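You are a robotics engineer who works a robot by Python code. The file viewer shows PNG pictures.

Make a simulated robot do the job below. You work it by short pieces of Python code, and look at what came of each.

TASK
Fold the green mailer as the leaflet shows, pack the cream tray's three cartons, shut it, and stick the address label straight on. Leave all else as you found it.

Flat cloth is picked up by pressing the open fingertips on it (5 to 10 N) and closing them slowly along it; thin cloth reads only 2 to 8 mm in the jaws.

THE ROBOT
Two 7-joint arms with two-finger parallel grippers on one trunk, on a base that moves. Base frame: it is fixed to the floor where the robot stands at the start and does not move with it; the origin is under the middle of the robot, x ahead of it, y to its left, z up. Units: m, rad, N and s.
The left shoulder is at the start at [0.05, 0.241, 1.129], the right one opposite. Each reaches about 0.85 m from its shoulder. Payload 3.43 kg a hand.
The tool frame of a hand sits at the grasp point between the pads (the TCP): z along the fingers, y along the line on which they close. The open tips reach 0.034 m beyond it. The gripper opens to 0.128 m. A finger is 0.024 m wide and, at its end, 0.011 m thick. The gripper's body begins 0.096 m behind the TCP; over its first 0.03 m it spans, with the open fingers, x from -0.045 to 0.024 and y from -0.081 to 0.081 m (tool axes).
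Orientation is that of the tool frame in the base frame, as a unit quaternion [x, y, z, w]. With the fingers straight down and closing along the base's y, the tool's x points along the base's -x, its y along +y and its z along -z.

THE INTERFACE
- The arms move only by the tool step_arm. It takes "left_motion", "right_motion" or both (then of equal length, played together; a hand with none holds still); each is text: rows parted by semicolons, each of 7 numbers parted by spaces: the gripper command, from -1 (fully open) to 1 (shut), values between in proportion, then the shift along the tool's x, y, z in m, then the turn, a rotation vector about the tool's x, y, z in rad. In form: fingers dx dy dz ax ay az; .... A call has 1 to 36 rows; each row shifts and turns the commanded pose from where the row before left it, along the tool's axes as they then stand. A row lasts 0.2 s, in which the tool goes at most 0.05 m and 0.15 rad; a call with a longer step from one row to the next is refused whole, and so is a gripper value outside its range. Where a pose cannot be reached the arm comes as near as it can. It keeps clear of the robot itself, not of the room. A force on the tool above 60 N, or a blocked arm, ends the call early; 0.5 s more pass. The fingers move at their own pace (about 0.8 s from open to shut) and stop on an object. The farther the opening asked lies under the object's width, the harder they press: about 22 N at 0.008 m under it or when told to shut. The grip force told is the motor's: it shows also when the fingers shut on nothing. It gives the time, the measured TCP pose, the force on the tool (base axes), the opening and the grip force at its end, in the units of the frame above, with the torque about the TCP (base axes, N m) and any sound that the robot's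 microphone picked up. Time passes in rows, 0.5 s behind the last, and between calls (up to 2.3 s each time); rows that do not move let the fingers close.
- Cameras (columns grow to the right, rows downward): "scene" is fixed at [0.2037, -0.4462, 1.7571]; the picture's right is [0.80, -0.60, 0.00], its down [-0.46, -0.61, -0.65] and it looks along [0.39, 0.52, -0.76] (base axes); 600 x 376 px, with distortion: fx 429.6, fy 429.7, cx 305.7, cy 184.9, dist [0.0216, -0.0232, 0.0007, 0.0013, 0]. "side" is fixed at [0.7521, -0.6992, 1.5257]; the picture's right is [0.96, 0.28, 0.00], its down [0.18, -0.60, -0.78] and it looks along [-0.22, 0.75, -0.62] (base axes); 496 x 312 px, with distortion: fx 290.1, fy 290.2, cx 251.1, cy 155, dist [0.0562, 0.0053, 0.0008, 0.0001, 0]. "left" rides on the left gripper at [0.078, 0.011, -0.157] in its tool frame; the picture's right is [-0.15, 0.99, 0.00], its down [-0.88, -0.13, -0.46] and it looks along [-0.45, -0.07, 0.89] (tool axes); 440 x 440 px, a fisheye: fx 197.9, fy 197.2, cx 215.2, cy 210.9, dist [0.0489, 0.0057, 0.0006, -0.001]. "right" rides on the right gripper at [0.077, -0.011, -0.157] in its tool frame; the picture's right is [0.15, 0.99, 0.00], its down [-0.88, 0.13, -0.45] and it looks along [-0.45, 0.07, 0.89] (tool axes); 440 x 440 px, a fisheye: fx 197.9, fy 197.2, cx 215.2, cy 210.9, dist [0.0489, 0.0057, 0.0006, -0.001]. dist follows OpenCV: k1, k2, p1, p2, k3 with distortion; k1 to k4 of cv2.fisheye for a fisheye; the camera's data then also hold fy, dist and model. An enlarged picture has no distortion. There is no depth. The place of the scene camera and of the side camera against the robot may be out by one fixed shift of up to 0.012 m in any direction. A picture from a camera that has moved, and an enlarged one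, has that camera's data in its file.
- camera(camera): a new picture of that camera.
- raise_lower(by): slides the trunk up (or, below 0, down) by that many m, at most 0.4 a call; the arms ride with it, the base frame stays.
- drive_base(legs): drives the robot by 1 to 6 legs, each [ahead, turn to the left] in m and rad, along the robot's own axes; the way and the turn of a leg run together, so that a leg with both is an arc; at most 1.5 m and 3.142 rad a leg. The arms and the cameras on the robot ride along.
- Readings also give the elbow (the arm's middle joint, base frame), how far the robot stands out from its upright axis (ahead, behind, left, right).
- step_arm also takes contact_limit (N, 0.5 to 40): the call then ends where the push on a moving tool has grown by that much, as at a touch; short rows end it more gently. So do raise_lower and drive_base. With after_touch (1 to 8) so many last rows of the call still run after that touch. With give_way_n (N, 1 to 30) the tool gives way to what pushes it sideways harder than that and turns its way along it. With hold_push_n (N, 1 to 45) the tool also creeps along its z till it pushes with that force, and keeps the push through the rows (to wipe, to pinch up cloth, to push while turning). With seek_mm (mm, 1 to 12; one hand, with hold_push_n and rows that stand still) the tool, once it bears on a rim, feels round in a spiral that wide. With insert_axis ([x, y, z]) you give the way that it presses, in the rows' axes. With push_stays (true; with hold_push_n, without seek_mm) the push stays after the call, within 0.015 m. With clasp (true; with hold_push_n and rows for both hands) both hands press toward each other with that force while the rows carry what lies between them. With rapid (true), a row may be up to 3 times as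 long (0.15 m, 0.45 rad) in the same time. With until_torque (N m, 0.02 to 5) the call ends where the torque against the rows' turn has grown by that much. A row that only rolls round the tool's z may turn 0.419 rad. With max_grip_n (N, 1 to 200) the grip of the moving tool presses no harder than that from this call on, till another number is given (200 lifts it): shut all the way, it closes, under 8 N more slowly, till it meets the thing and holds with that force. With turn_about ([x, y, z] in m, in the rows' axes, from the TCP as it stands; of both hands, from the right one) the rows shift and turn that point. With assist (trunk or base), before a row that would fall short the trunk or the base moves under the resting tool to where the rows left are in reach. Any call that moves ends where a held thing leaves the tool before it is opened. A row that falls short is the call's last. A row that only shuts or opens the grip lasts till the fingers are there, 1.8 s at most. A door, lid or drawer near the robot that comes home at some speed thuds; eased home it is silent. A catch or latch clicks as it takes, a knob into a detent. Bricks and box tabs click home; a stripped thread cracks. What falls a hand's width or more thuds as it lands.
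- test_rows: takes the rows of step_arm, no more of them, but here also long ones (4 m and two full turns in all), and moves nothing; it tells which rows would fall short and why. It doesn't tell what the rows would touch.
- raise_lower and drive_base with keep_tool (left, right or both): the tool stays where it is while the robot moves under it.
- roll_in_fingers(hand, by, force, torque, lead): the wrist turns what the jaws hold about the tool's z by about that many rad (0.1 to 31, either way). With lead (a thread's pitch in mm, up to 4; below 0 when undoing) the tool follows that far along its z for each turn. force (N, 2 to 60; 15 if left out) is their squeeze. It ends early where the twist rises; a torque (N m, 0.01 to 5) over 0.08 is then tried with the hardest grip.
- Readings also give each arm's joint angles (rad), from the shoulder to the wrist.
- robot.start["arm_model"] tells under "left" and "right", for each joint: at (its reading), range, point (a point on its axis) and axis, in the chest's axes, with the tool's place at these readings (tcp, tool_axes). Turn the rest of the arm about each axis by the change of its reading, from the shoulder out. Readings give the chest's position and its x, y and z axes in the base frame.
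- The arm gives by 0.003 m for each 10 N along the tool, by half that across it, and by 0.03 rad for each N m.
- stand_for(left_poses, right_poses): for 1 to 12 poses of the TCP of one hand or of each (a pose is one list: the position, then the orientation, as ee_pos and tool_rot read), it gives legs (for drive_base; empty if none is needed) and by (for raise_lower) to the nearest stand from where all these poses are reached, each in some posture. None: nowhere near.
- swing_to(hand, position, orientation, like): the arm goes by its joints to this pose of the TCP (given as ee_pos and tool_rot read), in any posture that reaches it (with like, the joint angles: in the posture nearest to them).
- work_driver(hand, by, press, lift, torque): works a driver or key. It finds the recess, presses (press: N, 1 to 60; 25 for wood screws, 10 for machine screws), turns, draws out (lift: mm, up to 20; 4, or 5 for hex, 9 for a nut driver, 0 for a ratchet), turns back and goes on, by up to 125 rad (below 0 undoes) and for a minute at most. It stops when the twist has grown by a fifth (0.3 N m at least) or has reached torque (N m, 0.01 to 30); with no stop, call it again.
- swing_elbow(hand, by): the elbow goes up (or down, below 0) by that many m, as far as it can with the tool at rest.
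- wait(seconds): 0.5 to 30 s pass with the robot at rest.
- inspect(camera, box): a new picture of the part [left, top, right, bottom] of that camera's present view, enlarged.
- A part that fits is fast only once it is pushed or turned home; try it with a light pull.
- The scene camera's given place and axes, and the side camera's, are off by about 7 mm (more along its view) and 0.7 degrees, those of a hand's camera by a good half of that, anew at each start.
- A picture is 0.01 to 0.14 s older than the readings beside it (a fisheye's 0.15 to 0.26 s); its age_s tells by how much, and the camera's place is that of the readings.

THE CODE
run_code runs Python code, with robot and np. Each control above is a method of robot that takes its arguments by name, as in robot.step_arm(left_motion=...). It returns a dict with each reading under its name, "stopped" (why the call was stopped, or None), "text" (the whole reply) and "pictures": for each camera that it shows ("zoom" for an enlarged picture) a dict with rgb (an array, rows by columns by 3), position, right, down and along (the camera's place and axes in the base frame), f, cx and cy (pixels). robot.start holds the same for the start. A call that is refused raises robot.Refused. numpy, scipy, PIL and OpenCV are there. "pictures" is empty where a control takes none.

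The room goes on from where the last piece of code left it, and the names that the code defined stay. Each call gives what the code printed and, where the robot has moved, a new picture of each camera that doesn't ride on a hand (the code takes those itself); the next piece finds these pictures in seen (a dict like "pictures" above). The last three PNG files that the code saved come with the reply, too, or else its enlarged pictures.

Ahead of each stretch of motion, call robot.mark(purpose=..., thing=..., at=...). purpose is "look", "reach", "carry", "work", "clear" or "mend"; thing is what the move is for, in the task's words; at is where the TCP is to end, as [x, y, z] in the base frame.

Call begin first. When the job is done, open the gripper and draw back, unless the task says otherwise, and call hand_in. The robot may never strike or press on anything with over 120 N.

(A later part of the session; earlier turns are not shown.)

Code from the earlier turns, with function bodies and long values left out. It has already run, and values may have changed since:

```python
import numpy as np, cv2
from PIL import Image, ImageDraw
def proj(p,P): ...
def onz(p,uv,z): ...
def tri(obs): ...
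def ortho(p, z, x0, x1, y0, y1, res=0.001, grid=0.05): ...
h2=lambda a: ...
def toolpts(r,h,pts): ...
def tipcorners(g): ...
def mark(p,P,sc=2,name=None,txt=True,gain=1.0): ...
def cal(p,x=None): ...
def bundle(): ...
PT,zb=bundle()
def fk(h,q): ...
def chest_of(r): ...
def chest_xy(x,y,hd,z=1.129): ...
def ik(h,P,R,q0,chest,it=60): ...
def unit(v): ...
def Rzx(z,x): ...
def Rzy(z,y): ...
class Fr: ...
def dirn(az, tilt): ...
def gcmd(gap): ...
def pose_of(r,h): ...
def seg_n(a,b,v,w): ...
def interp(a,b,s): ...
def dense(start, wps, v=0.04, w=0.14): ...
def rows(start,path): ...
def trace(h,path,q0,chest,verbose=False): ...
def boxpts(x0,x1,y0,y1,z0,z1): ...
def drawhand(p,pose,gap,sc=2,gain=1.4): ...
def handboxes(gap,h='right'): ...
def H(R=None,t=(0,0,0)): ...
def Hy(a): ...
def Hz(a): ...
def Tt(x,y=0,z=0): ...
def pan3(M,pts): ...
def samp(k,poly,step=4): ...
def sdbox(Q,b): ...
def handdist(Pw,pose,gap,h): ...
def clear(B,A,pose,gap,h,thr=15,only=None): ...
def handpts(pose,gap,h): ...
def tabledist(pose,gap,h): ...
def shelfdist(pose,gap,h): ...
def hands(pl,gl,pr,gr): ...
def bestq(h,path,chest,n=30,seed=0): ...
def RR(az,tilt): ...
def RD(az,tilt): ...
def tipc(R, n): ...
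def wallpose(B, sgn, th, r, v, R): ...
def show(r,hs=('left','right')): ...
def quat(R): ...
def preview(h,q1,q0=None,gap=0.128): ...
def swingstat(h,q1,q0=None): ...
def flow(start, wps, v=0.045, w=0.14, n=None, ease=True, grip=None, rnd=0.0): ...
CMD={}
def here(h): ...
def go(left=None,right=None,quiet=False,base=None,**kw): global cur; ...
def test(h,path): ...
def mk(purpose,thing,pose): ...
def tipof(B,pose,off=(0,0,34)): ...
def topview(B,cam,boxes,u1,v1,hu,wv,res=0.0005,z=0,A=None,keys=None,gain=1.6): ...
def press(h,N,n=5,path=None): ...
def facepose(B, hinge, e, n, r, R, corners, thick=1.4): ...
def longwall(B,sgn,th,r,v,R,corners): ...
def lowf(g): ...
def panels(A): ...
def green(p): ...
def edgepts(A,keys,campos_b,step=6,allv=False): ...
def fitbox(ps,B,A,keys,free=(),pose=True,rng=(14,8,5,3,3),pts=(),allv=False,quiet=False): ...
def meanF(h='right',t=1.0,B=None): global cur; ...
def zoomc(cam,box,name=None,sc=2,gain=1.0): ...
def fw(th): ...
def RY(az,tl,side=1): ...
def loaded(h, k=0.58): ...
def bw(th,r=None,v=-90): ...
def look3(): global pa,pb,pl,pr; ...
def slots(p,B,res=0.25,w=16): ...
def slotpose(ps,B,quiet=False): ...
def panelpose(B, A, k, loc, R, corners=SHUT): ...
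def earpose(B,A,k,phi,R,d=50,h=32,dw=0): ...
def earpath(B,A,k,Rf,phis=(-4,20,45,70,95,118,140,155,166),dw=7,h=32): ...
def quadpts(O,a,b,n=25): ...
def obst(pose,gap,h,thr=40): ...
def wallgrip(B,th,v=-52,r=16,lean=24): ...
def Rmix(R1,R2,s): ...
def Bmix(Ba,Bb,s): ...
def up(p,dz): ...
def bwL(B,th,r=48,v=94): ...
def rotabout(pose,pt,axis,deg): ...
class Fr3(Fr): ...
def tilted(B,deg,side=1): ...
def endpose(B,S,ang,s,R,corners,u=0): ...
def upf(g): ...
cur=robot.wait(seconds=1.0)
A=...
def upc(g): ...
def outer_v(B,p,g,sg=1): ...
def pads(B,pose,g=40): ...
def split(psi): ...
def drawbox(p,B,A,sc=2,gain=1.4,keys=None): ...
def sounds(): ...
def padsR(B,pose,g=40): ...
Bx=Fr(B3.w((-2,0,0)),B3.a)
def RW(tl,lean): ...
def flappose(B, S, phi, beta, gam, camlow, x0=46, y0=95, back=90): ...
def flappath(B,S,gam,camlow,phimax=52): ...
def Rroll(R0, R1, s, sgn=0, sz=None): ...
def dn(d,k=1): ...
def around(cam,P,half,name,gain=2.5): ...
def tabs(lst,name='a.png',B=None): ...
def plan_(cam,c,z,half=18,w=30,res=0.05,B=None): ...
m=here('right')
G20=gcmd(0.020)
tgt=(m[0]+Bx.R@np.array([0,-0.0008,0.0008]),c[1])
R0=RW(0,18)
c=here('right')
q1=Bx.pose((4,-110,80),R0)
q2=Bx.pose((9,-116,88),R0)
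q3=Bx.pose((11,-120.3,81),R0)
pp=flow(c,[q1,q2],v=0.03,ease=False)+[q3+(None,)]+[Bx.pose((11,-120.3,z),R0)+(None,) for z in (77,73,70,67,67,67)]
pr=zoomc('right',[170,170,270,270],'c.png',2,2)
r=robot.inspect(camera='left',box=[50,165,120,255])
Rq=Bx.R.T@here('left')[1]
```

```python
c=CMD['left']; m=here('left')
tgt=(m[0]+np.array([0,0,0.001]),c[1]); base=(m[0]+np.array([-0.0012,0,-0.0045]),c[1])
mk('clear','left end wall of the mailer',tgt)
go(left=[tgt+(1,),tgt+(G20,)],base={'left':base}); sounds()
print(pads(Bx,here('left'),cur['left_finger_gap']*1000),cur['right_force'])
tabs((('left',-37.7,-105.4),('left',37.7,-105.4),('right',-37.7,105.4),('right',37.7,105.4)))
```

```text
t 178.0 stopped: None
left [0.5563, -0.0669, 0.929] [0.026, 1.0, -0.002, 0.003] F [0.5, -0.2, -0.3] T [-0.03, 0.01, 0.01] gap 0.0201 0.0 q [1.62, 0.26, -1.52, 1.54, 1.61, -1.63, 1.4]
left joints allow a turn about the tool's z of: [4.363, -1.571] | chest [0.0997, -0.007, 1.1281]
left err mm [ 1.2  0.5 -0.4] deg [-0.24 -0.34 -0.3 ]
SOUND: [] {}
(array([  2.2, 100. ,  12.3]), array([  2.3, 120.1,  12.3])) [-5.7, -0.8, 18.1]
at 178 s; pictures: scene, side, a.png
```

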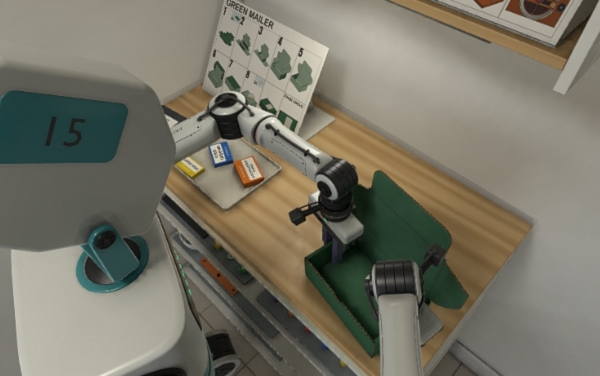

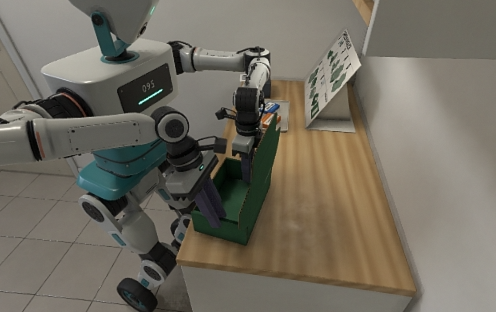

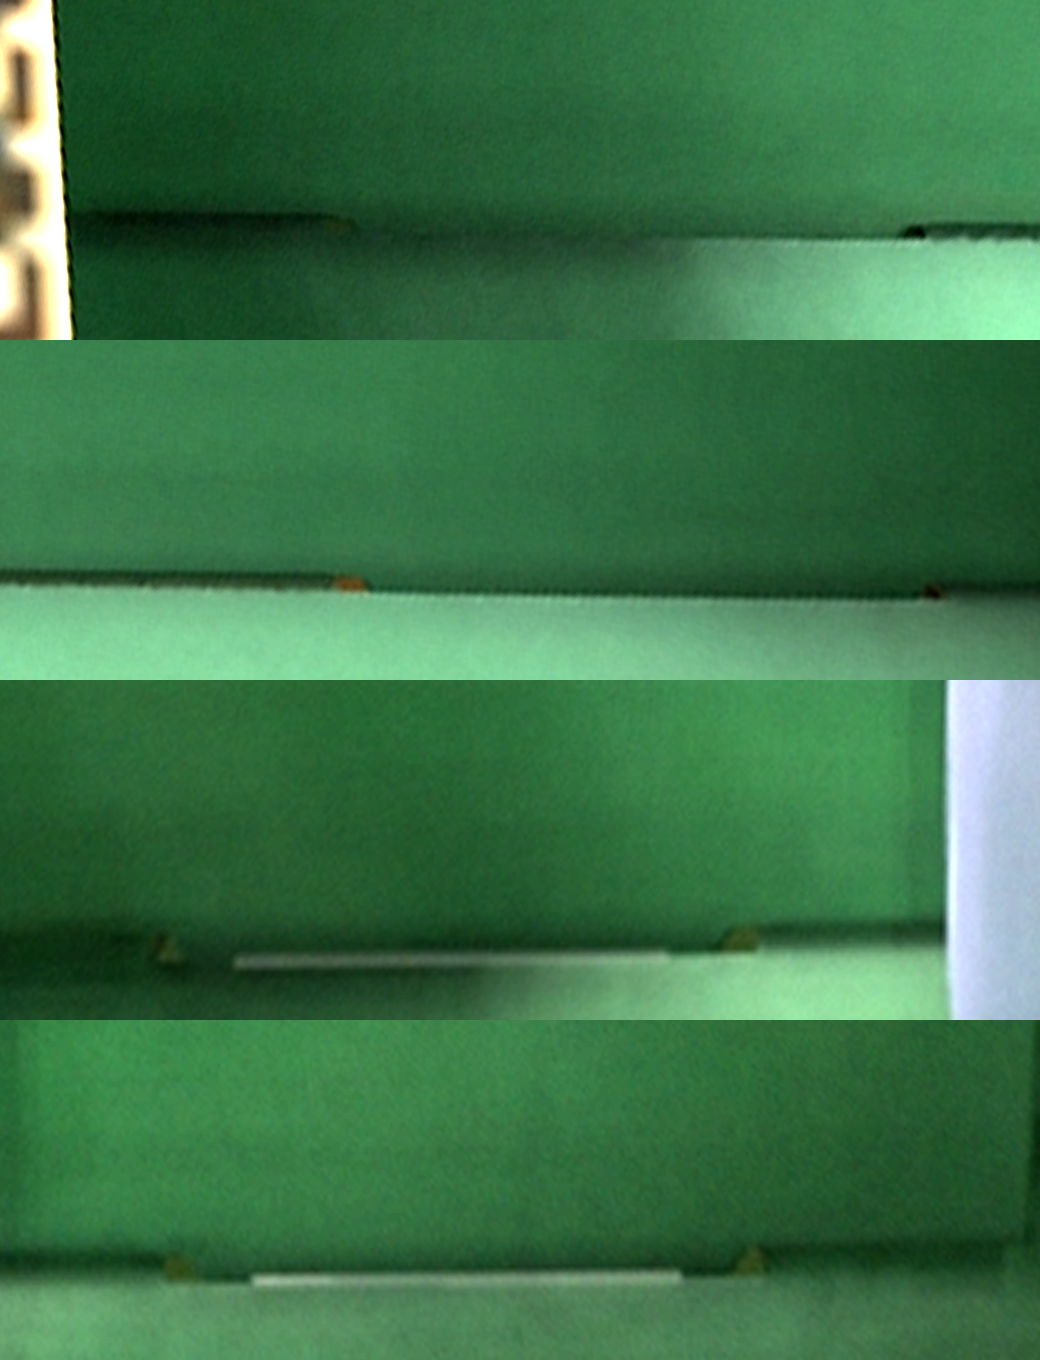

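```python
def flappath(B,S,gam,camlow,phimax=58,x0=36,y0=100):
    return [flappose(B,S,0,b,gam,camlow,x0,y0) for b in np.linspace(0,91,10)]+[flappose(B,S,p,91,gam,camlow,x0,y0) for p in np.linspace(5,phimax,10)]
ch=chest_of(cur)
Q0={'right':[1.86,0.6,-1.48,1.02,-1.24,1.8,-1.18],'left':[2.0,0.42,-1.81,1.31,2.0,-1.46,-0.59]}
for du,dv,dz in ((0,0,0),(0,0,0.09),(40,0,0.09),(0,60,0),(0,60,0.09),(30,60,0),(30,60,0.09),(0,120,0),(0,120,0.09),(30,120,0.09),(30,120,0.045)):
    Bq=Fr(Bx.w((du,dv,0)),Bx.a); s=''
    for h,S,cl in (('right','R',0),('left','L',1)):
        t=trace(h,flappath(Bq,S,-5,cl),Q0[h],(ch[0]+[0,0,dz],ch[1]))
        s+=' | %s err %.3f marg %.2f %s %s'%(h,max(x[1] for x in t),min(x[3].min() for x in t),t[0][0].round(2).tolist(),t[-1][0].round(2).tolist())
    print((du,dv,dz),s)
```

```text
(0, 0, 0)  | right err 0.065 marg 0.04 [1.98, 0.44, -1.66, 1.07, -1.36, 1.87, -1.07] [2.28, 1.03, -2.22, 2.47, -2.31, 1.13, 1.61] | left err 0.000 marg 0.15 [2.09, 0.08, -1.84, 0.98, 2.07, -1.76, -0.59] [2.68, -0.25, -2.12, 2.21, 1.44, -1.05, 2.53]
(0, 0, 0.09)  | right err 0.050 marg 0.04 [1.83, 0.52, -1.67, 1.24, -1.44, 1.72, -0.98] [1.47, 1.11, -1.86, 2.47, -2.82, 1.26, 1.58] | left err 0.000 marg 0.12 [1.97, 0.14, -1.88, 1.16, 1.99, -1.59, -0.5] [2.17, -0.26, -2.17, 2.18, 1.1, -1.41, 2.67]
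(40, 0, 0.09)  | right err 0.000 marg 0.05 [1.81, 0.38, -1.67, 0.96, -1.46, 1.72, -1.12] [1.68, 1.04, -2.05, 2.46, -2.82, 1.2, 1.68] | left err 0.000 marg 0.15 [1.92, 0.05, -1.9, 0.9, 1.98, -1.63, -0.66] [2.22, -0.25, -2.27, 2.11, 1.08, -1.26, 2.63]
(0, 60, 0)  | right err 0.055 marg 0.04 [1.98, 0.32, -1.65, 1.06, -1.33, 1.86, -0.96] [2.33, 0.63, -2.21, 2.47, -2.28, 1.2, 1.98] | left err 0.000 marg 0.10 [2.12, 0.26, -1.86, 1.17, 2.06, -1.74, -0.6] [2.67, -0.1, -2.18, 2.41, 1.3, -1.08, 2.61]
(0, 60, 0.09)  | right err 0.038 marg 0.04 [1.83, 0.4, -1.66, 1.23, -1.42, 1.72, -0.87] [1.86, 0.63, -2.25, 2.47, -2.76, 1.41, 2.07] | left err 0.000 marg 0.14 [2.0, 0.32, -1.9, 1.33, 1.97, -1.57, -0.52] [2.21, -0.16, -2.27, 2.37, 0.99, -1.4, 2.78]
(30, 60, 0)  | right err 0.016 marg 0.04 [1.96, 0.21, -1.66, 0.83, -1.37, 1.86, -1.08] [2.29, 0.66, -2.23, 2.47, -2.35, 1.18, 1.95] | left err 0.000 marg 0.16 [2.08, 0.2, -1.87, 0.98, 2.04, -1.77, -0.71] [2.65, -0.08, -2.26, 2.35, 1.24, -1.03, 2.55]
(30, 60, 0.09)  | right err 0.000 marg 0.05 [1.81, 0.3, -1.67, 1.03, -1.43, 1.72, -0.98] [1.87, 0.67, -2.24, 2.47, -2.76, 1.34, 2.02] | left err 0.000 marg 0.20 [1.96, 0.26, -1.91, 1.16, 1.96, -1.6, -0.62] [2.2, -0.1, -2.32, 2.31, 0.94, -1.34, 2.7]
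(0, 120, 0)  | right err 0.021 marg 0.04 [1.98, 0.19, -1.63, 1.0, -1.31, 1.85, -0.88] [2.46, 0.26, -2.22, 2.47, -2.2, 1.14, 2.31] | left err 0.040 marg 0.04 [2.15, 0.43, -1.88, 1.29, 2.03, -1.75, -0.65] [2.6, 0.1, -2.23, 2.47, 1.21, -1.18, 2.53]
(0, 120, 0.09)  | right err 0.004 marg 0.04 [1.83, 0.26, -1.65, 1.18, -1.4, 1.71, -0.79] [1.95, 0.3, -2.25, 2.47, -2.6, 1.49, 2.32] | left err 0.024 marg 0.04 [2.02, 0.49, -1.92, 1.45, 1.93, -1.58, -0.57] [1.98, 0.17, -2.25, 2.47, 0.77, -1.65, 2.6]
(30, 120, 0.09)  | right err 0.000 marg 0.12 [1.81, 0.17, -1.67, 0.97, -1.41, 1.72, -0.9] [1.89, 0.38, -2.19, 2.39, -2.62, 1.44, 2.18] | left err 0.000 marg 0.04 [1.99, 0.43, -1.92, 1.29, 1.93, -1.59, -0.66] [2.08, 0.2, -2.34, 2.47, 0.73, -1.5, 2.59]
(30, 120, 0.045)  | right err 0.000 marg 0.08 [1.89, 0.13, -1.66, 0.88, -1.37, 1.79, -0.95] [2.17, 0.33, -2.23, 2.43, -2.44, 1.29, 2.26] | left err 0.013 marg 0.04 [2.05, 0.41, -1.9, 1.22, 1.97, -1.68, -0.7] [2.21, 0.26, -2.24, 2.47, 0.89, -1.45, 2.48]
at 178 s; pictures: none, as the robot has not moved
```

```python
p_,R_,pts_,ax_=fk('left',cur['left_joint angles']); print(((pts_-p_)@R_*1000).round())
for du,dv,dz,x0,y0,gam in ((0,0,0,42,90,-5),(0,0,0,42,90,-10),(0,0,0.05,42,90,-8),(20,50,0,42,90,-8),(20,50,0.05,42,90,-8),(10,80,0,42,90,-8)):
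    Bq=Fr(Bx.w((du,dv,0)),Bx.a); s=''
    for h,S,cl in (('right','R',0),('left','L',1)):
        pth=flappath(Bq,S,gam,cl,45,x0,y0); t=trace(h,pth,Q0[h],(ch[0]+[0,0,dz],ch[1]))
        s+='\n   %s err %.3f marg %.2f %s %s shelf %.0f'%(h,max(x[1] for x in t),min(x[3].min() for x in t),t[0][0].round(2).tolist(),t[-1][0].round(2).tolist(),min(shelfdist(p,0.02,h) for p in pth))
        s+=str(clear(Bq,{**A,'back':90,'lid':45,'flapL':91,'flapR':91},pth[-1],0.02,h,thr=20,only=['tuck','lid','strip'+S,'front']))
    print((du,dv,dz,x0,y0,gam),s)
```

```text
[[ 386.  204. -203.]
 [ 379.  268. -203.]
 [ 287.  281. -207.]
 [  69.  292. -217.]
 [  34.  201. -224.]
 [   0.   -0. -236.]
 [   0.   -0. -181.]]
(0, 0, 0, 42, 90, -5) 
   right err 0.000 marg 0.09 [1.96, 0.46, -1.66, 1.09, -1.37, 1.85, -1.07] [2.44, 0.96, -2.23, 2.43, -1.9, 1.08, 1.42] shelf 119{'tuck': (np.float64(11.3), 'body')}
   left err 0.000 marg 0.27 [2.08, 0.11, -1.85, 1.03, 2.06, -1.74, -0.58] [2.7, -0.1, -2.18, 2.09, 1.73, -0.88, 2.09] shelf 76{'tuck': (np.float64(9.3), 'motor')}
(0, 0, 0, 42, 90, -10) 
   right err 0.000 marg 0.14 [1.98, 0.42, -1.7, 1.1, -1.41, 1.87, -1.04] [2.51, 0.9, -2.28, 2.35, -1.72, 1.04, 1.32] shelf 102{'lid': (np.float64(19.2), 'fing-'), 'tuck': (np.float64(7.1), 'body')}
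   left err 0.000 marg 0.21 [2.08, 0.03, -1.88, 0.94, 2.05, -1.8, -0.6] [2.74, -0.11, -2.24, 2.04, 1.93, -0.79, 1.9] shelf 64{'lid': (np.float64(19.2), 'fing-'), 'tuck': (np.float64(7.1), 'body')}
(0, 0, 0.05, 42, 90, -8) 
   right err 0.000 marg 0.10 [1.89, 0.48, -1.69, 1.2, -1.44, 1.78, -1.0] [2.21, 0.98, -2.16, 2.41, -2.03, 1.11, 1.44] shelf 110{'tuck': (np.float64(7.9), 'body')}
   left err 0.000 marg 0.28 [2.01, 0.1, -1.88, 1.08, 2.01, -1.68, -0.53] [2.55, -0.13, -2.21, 2.09, 1.6, -0.89, 2.2] shelf 71{'tuck': (np.float64(7.8), 'motor')}
(20, 50, 0, 42, 90, -8) 
   right err 0.000 marg 0.15 [1.96, 0.27, -1.68, 0.95, -1.39, 1.86, -1.04] [2.5, 0.65, -2.28, 2.3, -1.76, 0.95, 1.53] shelf 81{'tuck': (np.float64(7.9), 'body')}
   left err 0.000 marg 0.24 [2.08, 0.17, -1.89, 1.02, 2.03, -1.77, -0.67] [2.69, 0.07, -2.28, 2.16, 1.7, -0.84, 1.97] shelf 43{'tuck': (np.float64(7.8), 'motor')}
(20, 50, 0.05, 42, 90, -8) 
   right err 0.000 marg 0.18 [1.88, 0.32, -1.69, 1.06, -1.42, 1.78, -0.98] [2.22, 0.72, -2.17, 2.33, -2.0, 1.07, 1.62] shelf 81{'tuck': (np.float64(7.9), 'body')}
   left err 0.000 marg 0.31 [2.01, 0.21, -1.9, 1.13, 1.98, -1.68, -0.61] [2.49, 0.07, -2.26, 2.19, 1.45, -0.94, 2.17] shelf 43{'tuck': (np.float64(7.8), 'motor')}
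(10, 80, 0, 42, 90, -8) 
   right err 0.000 marg 0.15 [1.97, 0.24, -1.67, 1.0, -1.36, 1.86, -0.96] [2.54, 0.53, -2.27, 2.31, -1.73, 0.91, 1.65] shelf 85{'tuck': (np.float64(7.9), 'body')}
   left err 0.000 marg 0.25 [2.11, 0.29, -1.89, 1.17, 2.02, -1.76, -0.64] [2.68, 0.19, -2.27, 2.27, 1.62, -0.9, 2.0] shelf 47{'tuck': (np.float64(7.8), 'motor')}
at 178 s; pictures: none, as the robot has not moved
```

```python
cl_=here('left'); RL=RY(-90,0)
l1=Bx.pose((1,110,78),RL); l2=Bx.pose((0,116,85),RL); l3=Bx.pose((0,120.3,82),RL)
pl_=flow(cl_,[l1,l2],v=0.028,ease=False)+[l3+(None,)]
c=CMD['right']; pr_=[up(c,8)+(None,),up(c,16)+(None,),up(c,28)+(None,),up(c,38)+(None,)]
mk('clear','end walls of the mailer',pr_[-1])
go(left=pl_,right=pr_,base={'right':c}); sounds()
print(pads(Bx,here('left'),20))
tabs((('left',-37.7,-105.4),('left',37.7,-105.4),('right',-37.7,105.4),('right',37.7,105.4)))
```

```text
t 179.9 stopped: None
left [0.5548, -0.0559, 0.9986] [0.021, 1.0, 0.001, -0.001] F [0.2, -0.1, 0.4] T [-0.02, -0.01, 0.0] gap 0.0201 0.0 q [1.73, 0.28, -1.45, 1.53, 1.72, -1.74, 1.4]
right [0.5452, -0.2978, 1.0198] [0.988, -0.021, 0.155, 0.003] F [0.7, -0.1, -0.4] T [0.05, 0.02, -0.04] gap 0.0197 0.0 q [2.27, 0.82, -2.06, 1.92, -1.36, 1.26, 0.89]
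left joints allow a turn about the tool's z of: [4.363, -1.571] | right joints allow a turn about the tool's z of: [2.269, -3.84] | chest [0.1017, -0.0092, 1.1281]
left err mm [ 0.   0.8 -0.1] deg [0.12 0.11 0.27]
right err mm [ 1.2 -0.7 -0.2] deg [0.04 0.17 0.25]
SOUND: [] {}
(array([ -0. , 111.2,  81.9]), array([-1.000e-01,  1.312e+02,  8.190e+01]))
at 180 s; pictures: scene, side, a.png
```

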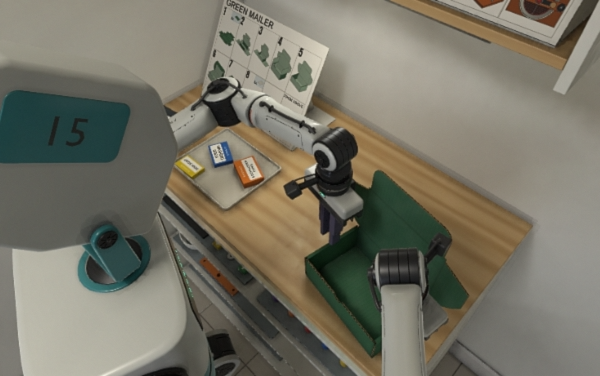

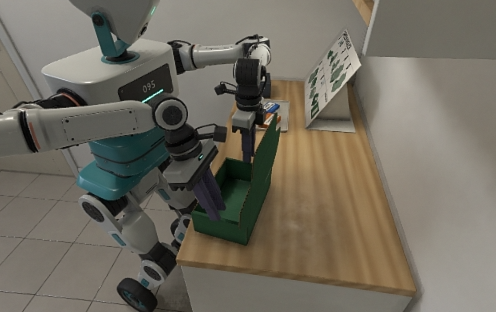

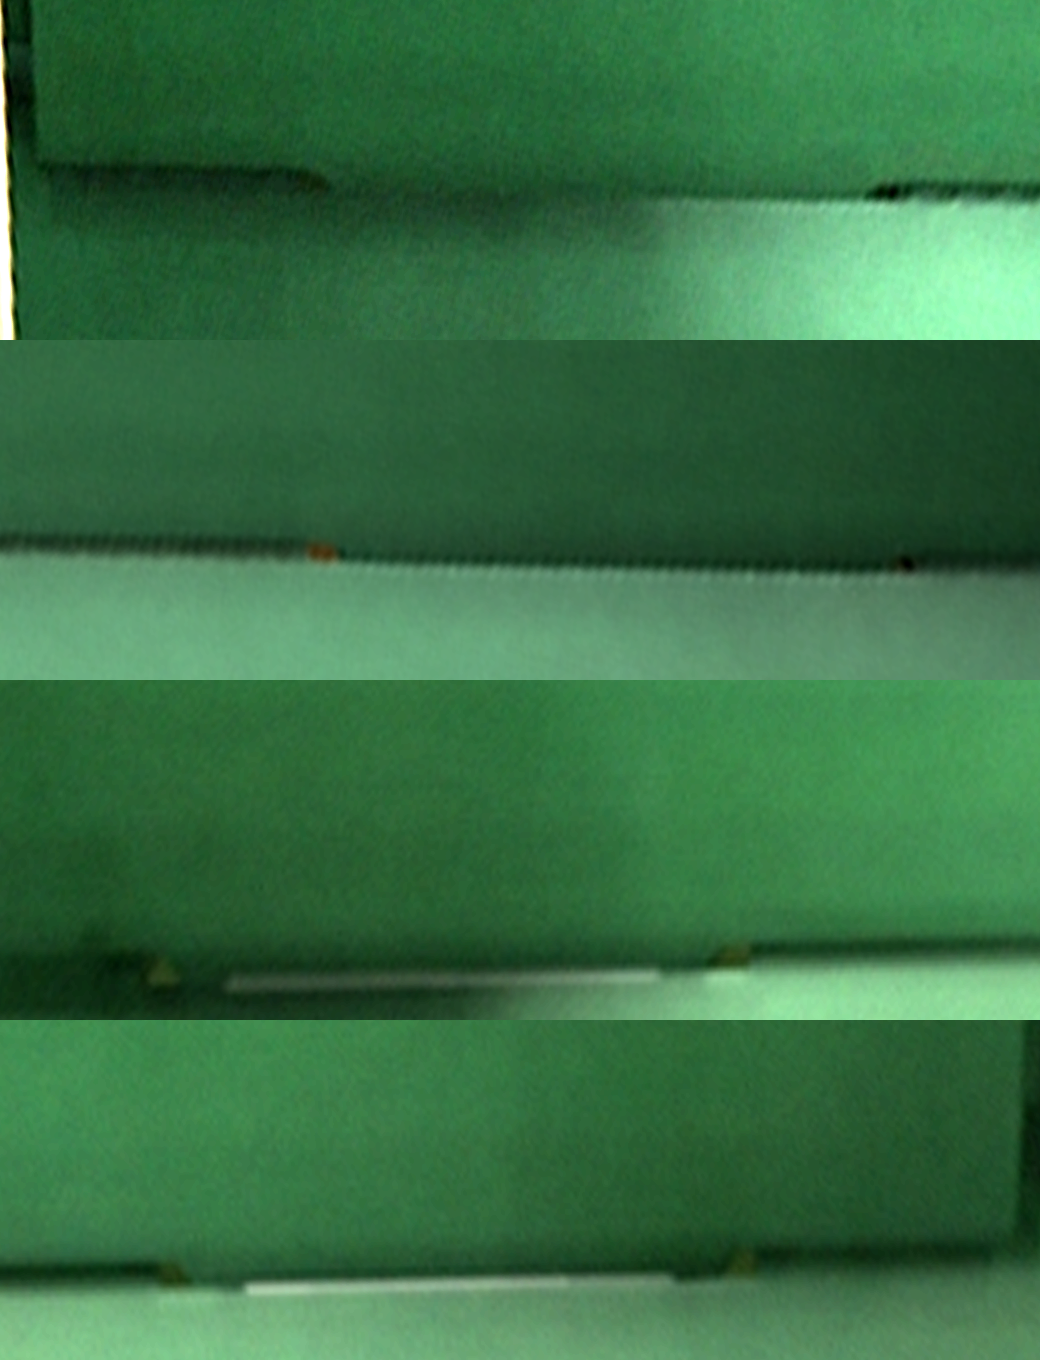

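```python
pl_=[Bx.pose((0,119.5,z),RL)+(None,) for z in (77,73,69,65,65,65)]
RWAIT=Bx.pose((15,-205,175),Rzy(dirn(60,12),-dirn(-45,90)))
Rf=Bx.R.T@flappose(Bx,'R',0,0,-8,0,42,90)[1]; Rc=Bx.R.T@here('right')[1]
RWAIT=Bx.pose((15,-200,170),Rroll(Rc,Rf,0.5))
pr_=flow(here('right'),[RWAIT],v=0.035,w=0.14); print(len(pr_),[clear(Bx,A,p,0.02,'right',thr=25) for p in pr_])
mk('work','top of the left end wall',pl_[-1])
go(left=pl_,right=pr_); sounds()
print(pads(Bx,here('left'),20))
tabs((('left',-37.7,-105.4),('left',37.7,-105.4),('right',-37.7,105.4),('right',37.7,105.4)))
pt_=zoomc('scene',[165,120,295,220],'b.png',2,1.0)
im=ortho(pt_,0.897,0.37,0.64,0.18,0.48,res=0.0003,grid=0.05); im.save('c.png')
print({k:np.round(v,4).tolist() for k,v in PT.items() if k[0] in 'yuol'})
```

```text
7 [{}, {}, {}, {}, {}, {}, {}]
t 182.3 stopped: None
left [0.554, -0.0575, 0.9891] [0.026, 1.0, -0.004, 0.0] F [-1.6, 0.3, 15.7] T [-0.18, 0.06, -0.06] gap 0.0202 0.3 q [1.71, 0.28, -1.45, 1.54, 1.7, -1.72, 1.4]
right [0.548, -0.3749, 1.0866] [0.93, 0.358, 0.061, 0.064] F [-0.1, -0.6, 0.9] T [0.01, 0.0, 0.03] gap 0.0197 0.1 q [2.29, 0.81, -1.99, 1.6, -1.24, 1.59, -0.21]
left joints allow a turn about the tool's z of: [4.363, -1.571] | right joints allow a turn about the tool's z of: [3.316, -2.793] | chest [0.1011, -0.0094, 1.1299]
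left err mm [-0.7  0.   7.4] deg [-0.46  0.01 -0.3 ]
right err mm [-1.6 -0.1  0.4] deg [ 0.14 -0.44 -0.31]
SOUND: [] {}
(array([ -0.8, 109.2,  72.5]), array([ -0.7, 129.2,  72.3]))
{'y1': [0.4383, 0.4315, 0.898], 'y2': [0.4525, 0.3593, 0.8974], 'y3': [0.4083, 0.3514, 0.8969], 'y0': [0.3945, 0.4226, 0.8979], 'u0': [0.5014, 0.429, 0.8973], 'u1': [0.553, 0.4127, 0.8977], 'u2': [0.5298, 0.3364, 0.8971], 'u3': [0.4781, 0.3521, 0.8973], 'o0': [0.5237, 0.3232, 0.9049], 'o1': [0.5794, 0.3111, 0.9045], 'o2': [0.5598, 0.2255, 0.9048], 'o3': [0.5043, 0.2386, 0.9039], 'l0': [0.3311, 0.5446, 0.9556], 'l1': [0.4401, 0.5765, 0.9564], 'l2': [0.4612, 0.5044, 0.9564], 'l3': [0.3516, 0.4722, 0.9552]}
at 182 s; pictures: scene, side, a.png, b.png, c.png
```

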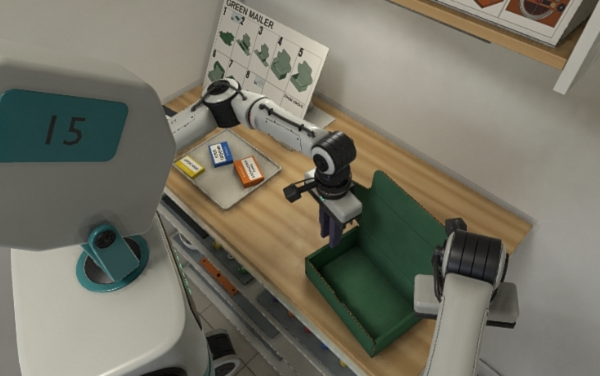

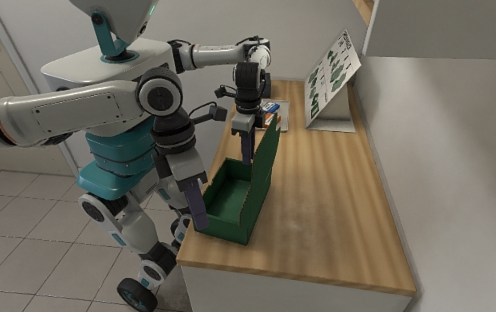

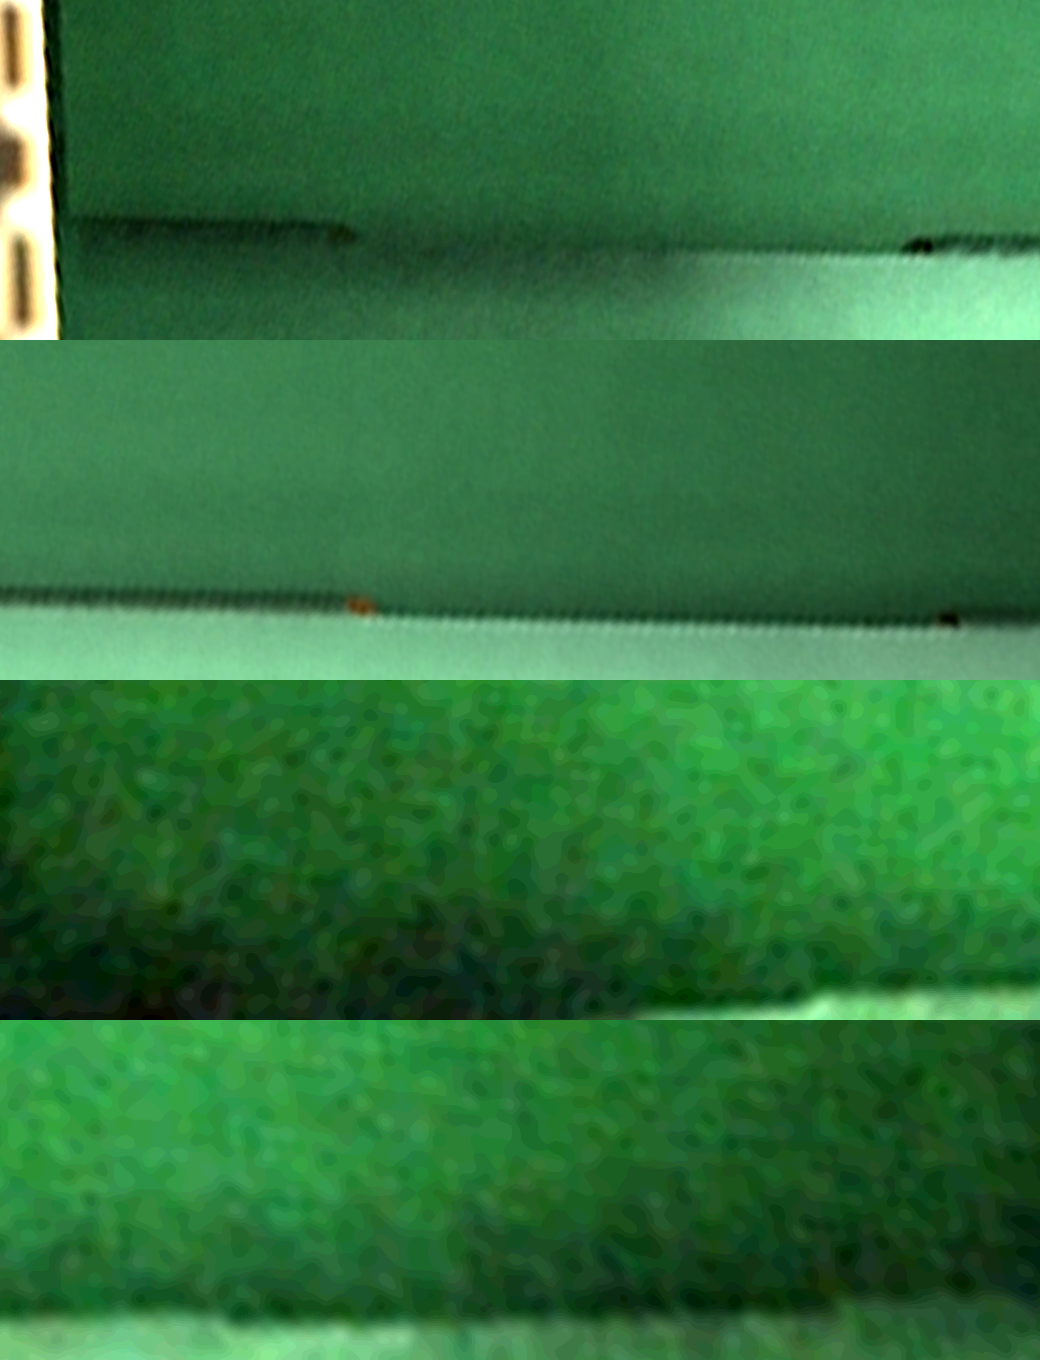

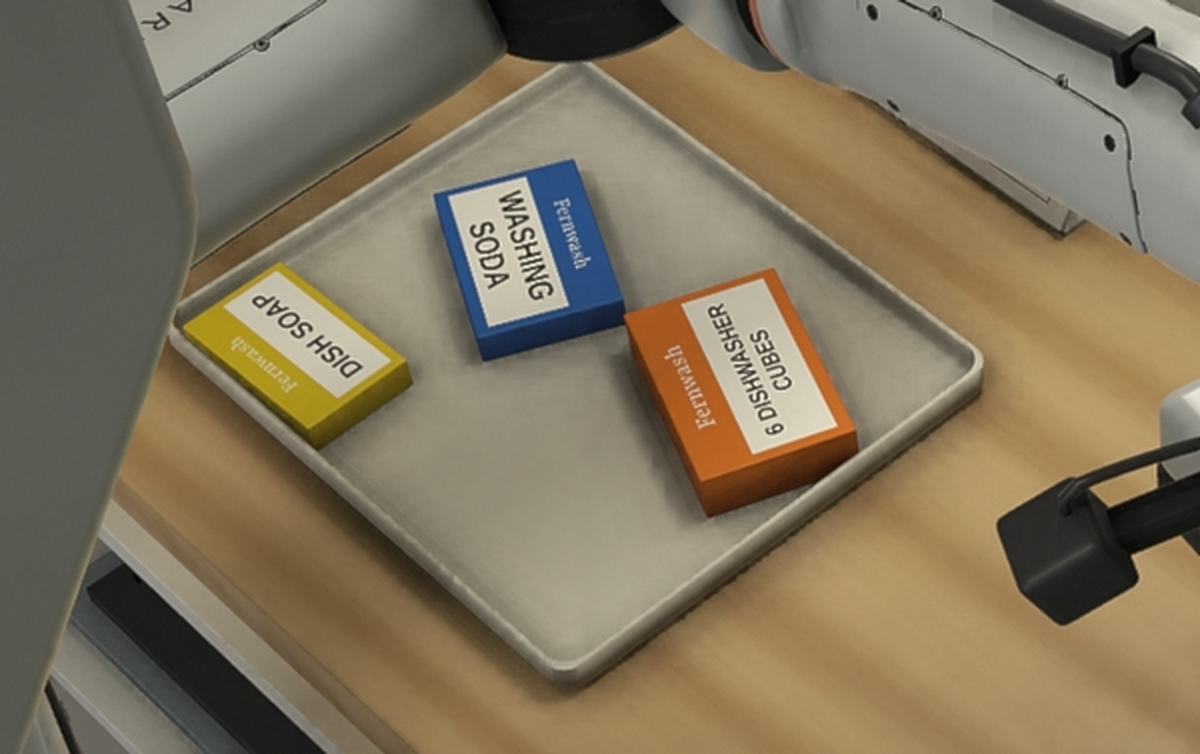

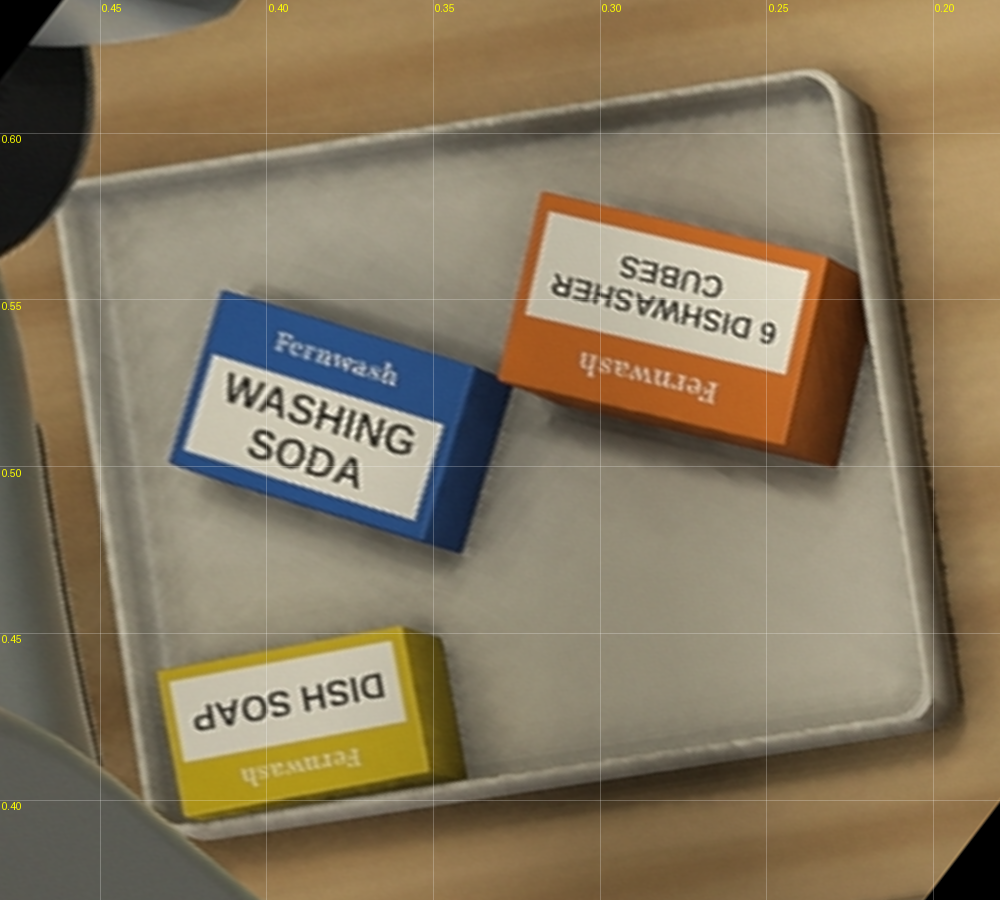

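```python
A.update(front=90,back=88,lid=0)
ps_=zoomc('scene',[290,160,480,370]); pd_=zoomc('side',[170,100,320,260]); pr=zoomc('right',[40,60,340,330])
KB=['front','outL','outR','lid','tuck','flapL','flapR']
B5,A5=fitbox([ps_,pd_,pr],Bx,A,KB,free=['back','lid','front','tuck','flapL','flapR'],rng=(6,4,3,3))
print(B5.O,np.degrees(B5.a))
drawbox(ps_,B5,A5).save('a.png'); drawbox(pd_,B5,A5).save('b.png'); drawbox(pr,B5,A5).save('c.png')
W=Fr((0,0,0),0)
def carton(k):
    P=np.array([PT[k+str(i)] for i in range(4)]); c=P.mean(0); e=[P[1]-P[0]+P[2]-P[3],P[0]-P[3]+P[1]-P[2]]; e=[x[:2]/2 for x in e]
    L=[np.linalg.norm(x) for x in e]; sh,lo=(e[0],e[1]) if L[0]<L[1] else (e[1],e[0]); a1=np.degrees(np.arctan2(sh[1],sh[0])); a2=np.degrees(np.arctan2(lo[1],lo[0]))-90
    return c,(a1+2*a2)/3,min(L),max(L)
for k in 'ouy': print(k,carton(k))
```

```text
fit d(u,v,deg) [ 0.43 -0.56  0.93] {'back': 86.5, 'lid': 1.4, 'front': 92.6, 'tuck': -0.2, 'flapL': 2.1, 'flapR': 0.2} n 302 med 0.69
[ 0.54956217 -0.17746682  0.8827    ] -1.7408430376315163
o (array([0.54179009, 0.27459627, 0.90452288]), np.float64(-12.911202609415767), np.float64(0.05701344412073532), np.float64(0.0873004197192562))
u (array([0.51558302, 0.38256532, 0.89732867]), np.float64(-16.972275643900208), np.float64(0.054035871336930746), np.float64(0.08006772073154604))
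y (array([0.42340768, 0.39118826, 0.89754872]), np.float64(10.943515136357911), np.float64(0.044797975467837085), np.float64(0.0730243386926842))
at 182 s; pictures: a.png, b.png, c.png
```

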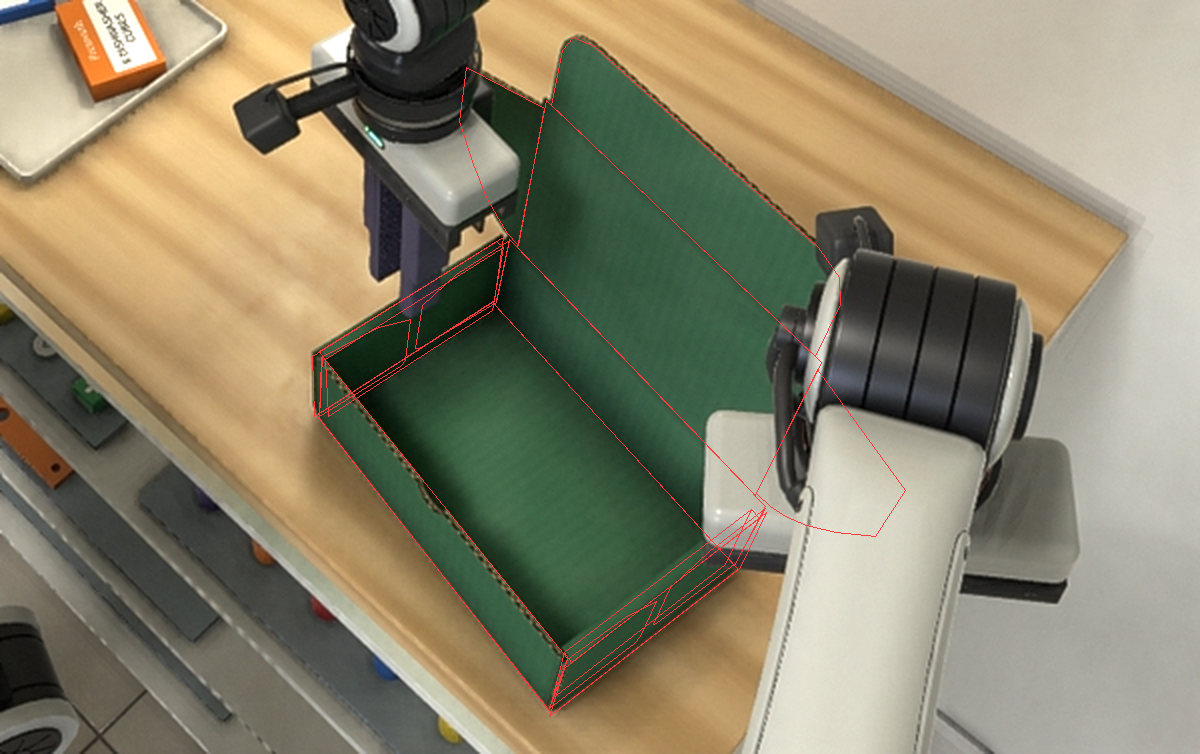

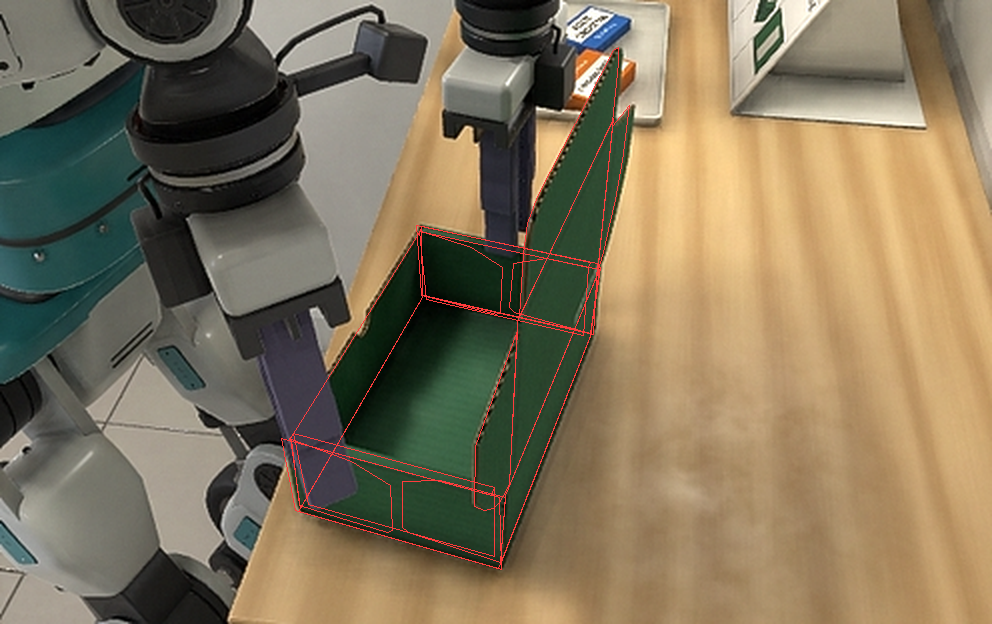

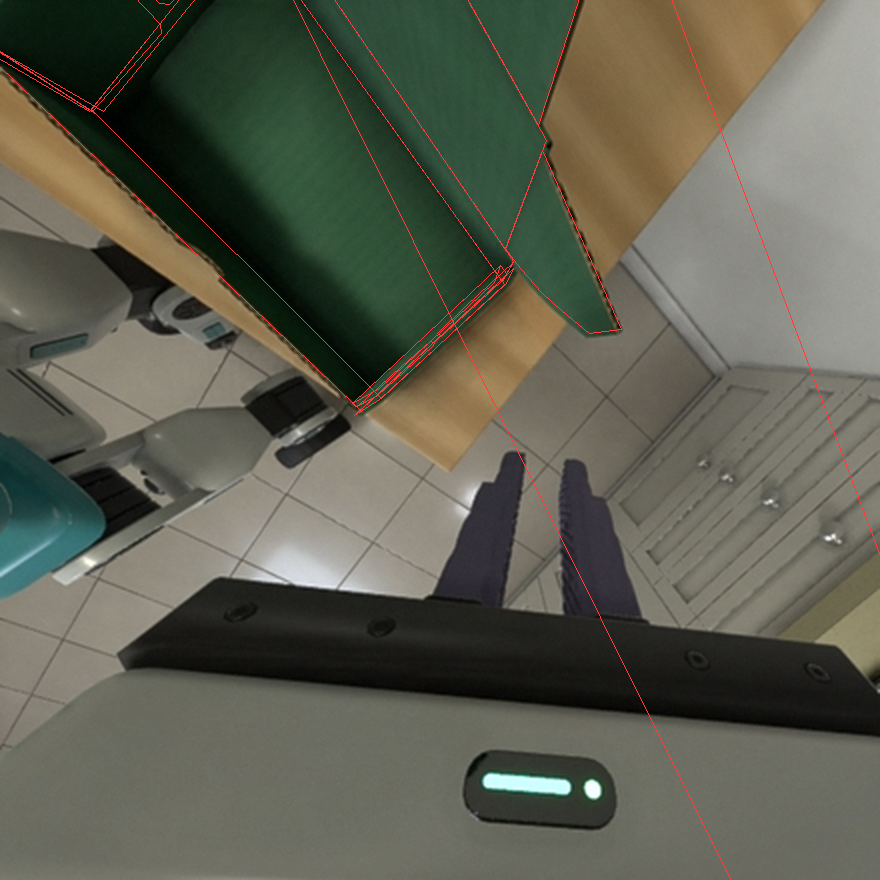

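```python
B=B5; A=A5
def Rdn(camaz): return Rzx((0,0,-1),dirn(camaz,90))
def wp(xyz,R,off=(0,0,34)): return (np.array(xyz,float)-R@np.array(off,float)/1000,R)
co,ao,_,_=carton('o'); Ro=Rdn(ao-90)
c=CMD['left']; Rc=c[1]
g_o=wp((co[0],co[1],0.888),Ro)
wps=[up(c,25),wp(B.w((-8,225,100)),Rroll(Rc,Ro,0.25)),wp((co[0],co[1]-0.02,0.965),Rroll(Rc,Ro,0.92)),up(g_o,42),g_o]
path=flow(c,wps,v=0.04,w=0.14,rnd=0.02); Gop=gcmd(0.080)
path=[p[:2]+(None if i<2 else Gop,) for i,p in enumerate(path)]
print(len(path)); 
for p in path: print((p[0]+p[1][:,2]*0.034).round(3),clear(B,A,p,0.08,'left',thr=12),obst(p,0.08,'left',25))
tr=trace('left',path,cur['left_joint angles'],chest_of(cur)); print(tr[-1][0].round(2),min(t[3].min() for t in tr))
if test('left',path):
    mk('reach','orange carton',g_o); go(left=path,base={'left':c})
    pl=zoomc('left',[60,20,400,330],'a.png',2,1.2)
```

```text
13
[ 0.555 -0.054  0.964] {} {}
[ 0.553 -0.023  0.976] {} {}
[0.55  0.017 0.98 ] {} {}
[0.548 0.054 0.982] {} {}
[0.547 0.086 0.979] {} {}
[0.546 0.117 0.977] {} {}
[0.545 0.148 0.974] {} {}
[0.544 0.179 0.971] {} {}
[0.543 0.21  0.969] {} {}
[0.542 0.241 0.966] {} {}
[0.542 0.266 0.946] {} {}
[0.542 0.275 0.908] {} {'orange': (np.float64(12.0), 'tip+')}
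[0.542 0.275 0.888] {} {'tray': (np.float64(21.1), 'tip-'), 'orange': (np.float64(11.5), 'tip+')}
[ 1.85  1.31 -1.8   2.03  1.66 -1.58  2.23] 0.26332376222417286
left 13 rows: every row is in reach
t 185.7 stopped: None
left [0.5422, 0.2742, 0.9221] [-0.623, 0.782, 0.0, -0.002] F [-0.6, 0.2, -0.1] T [0.02, 0.01, 0.03] gap 0.0797 0.0 q [1.59, 1.32, -1.51, 2.03, 1.61, -1.64, 2.23]
left joints allow a turn about the tool's z of: [5.236, -0.698] | chest [0.1018, -0.0092, 1.1326]
left err mm [ 0.4 -0.4  0.1] deg [-0.14  0.18 -0.  ]
at 186 s; pictures: scene, side, a.png
```

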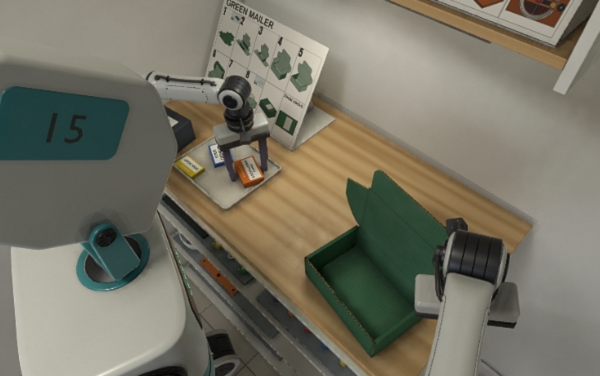

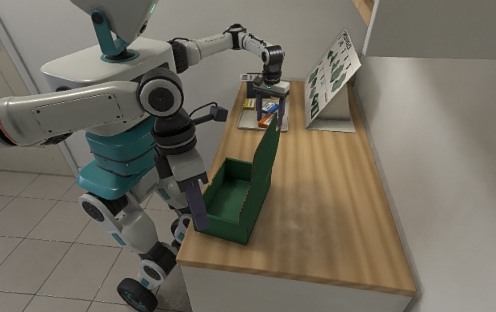

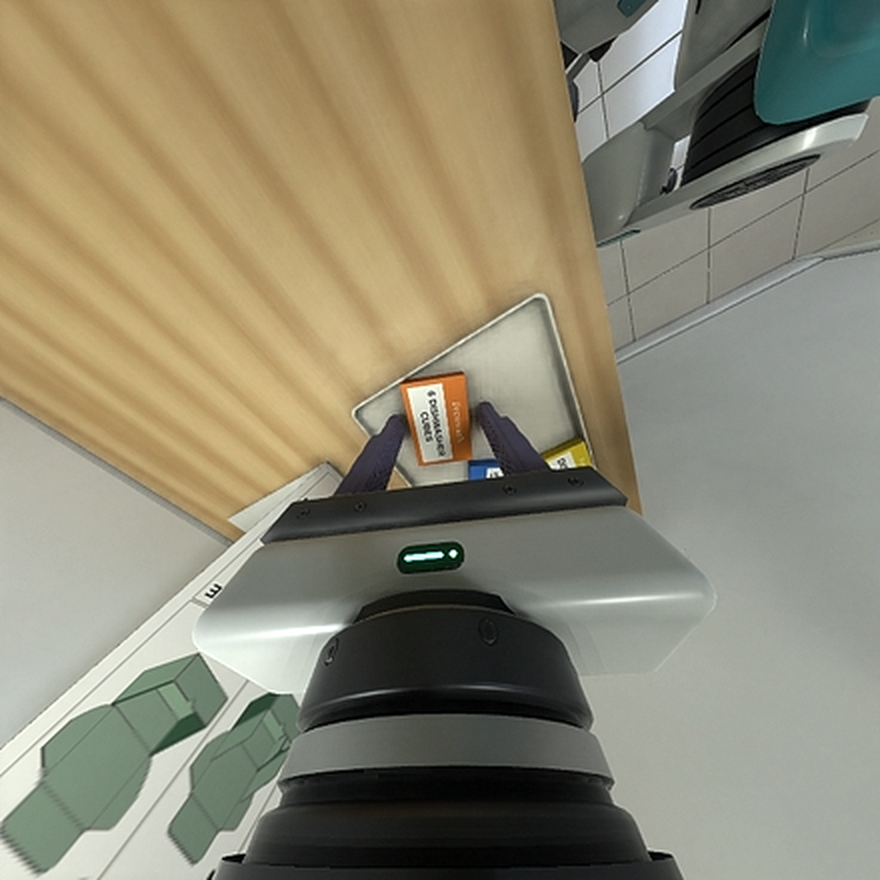

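```python
def overlay(p,polys,name,sc=2,gain=1.0):
    im=Image.fromarray((p['rgb']*float(gain)).clip(0,255).astype(np.uint8)); im=im.resize((im.width*sc,im.height*sc),Image.LANCZOS); d=ImageDraw.Draw(im)
    for P in polys:
        uv=(proj(p,np.array(P))+.5)*sc-.5; d.line([tuple(x) for x in uv]+[tuple(uv[0])],fill=(255,0,255))
    im.save(name)
quad=lambda k:[PT[k+str(i)] for i in range(4)]
pl=zoomc('left',[170,150,290,270]); overlay(pl,[quad(k) for k in 'ouy'],'a.png')
zoomc('scene',[305,222,365,282],'b.png',2,2.6)
pdisp=zoomc('side',[235,65,295,125],'c.png',2,1.2)
```

```text
at 186 s; pictures: a.png, b.png, c.png
```

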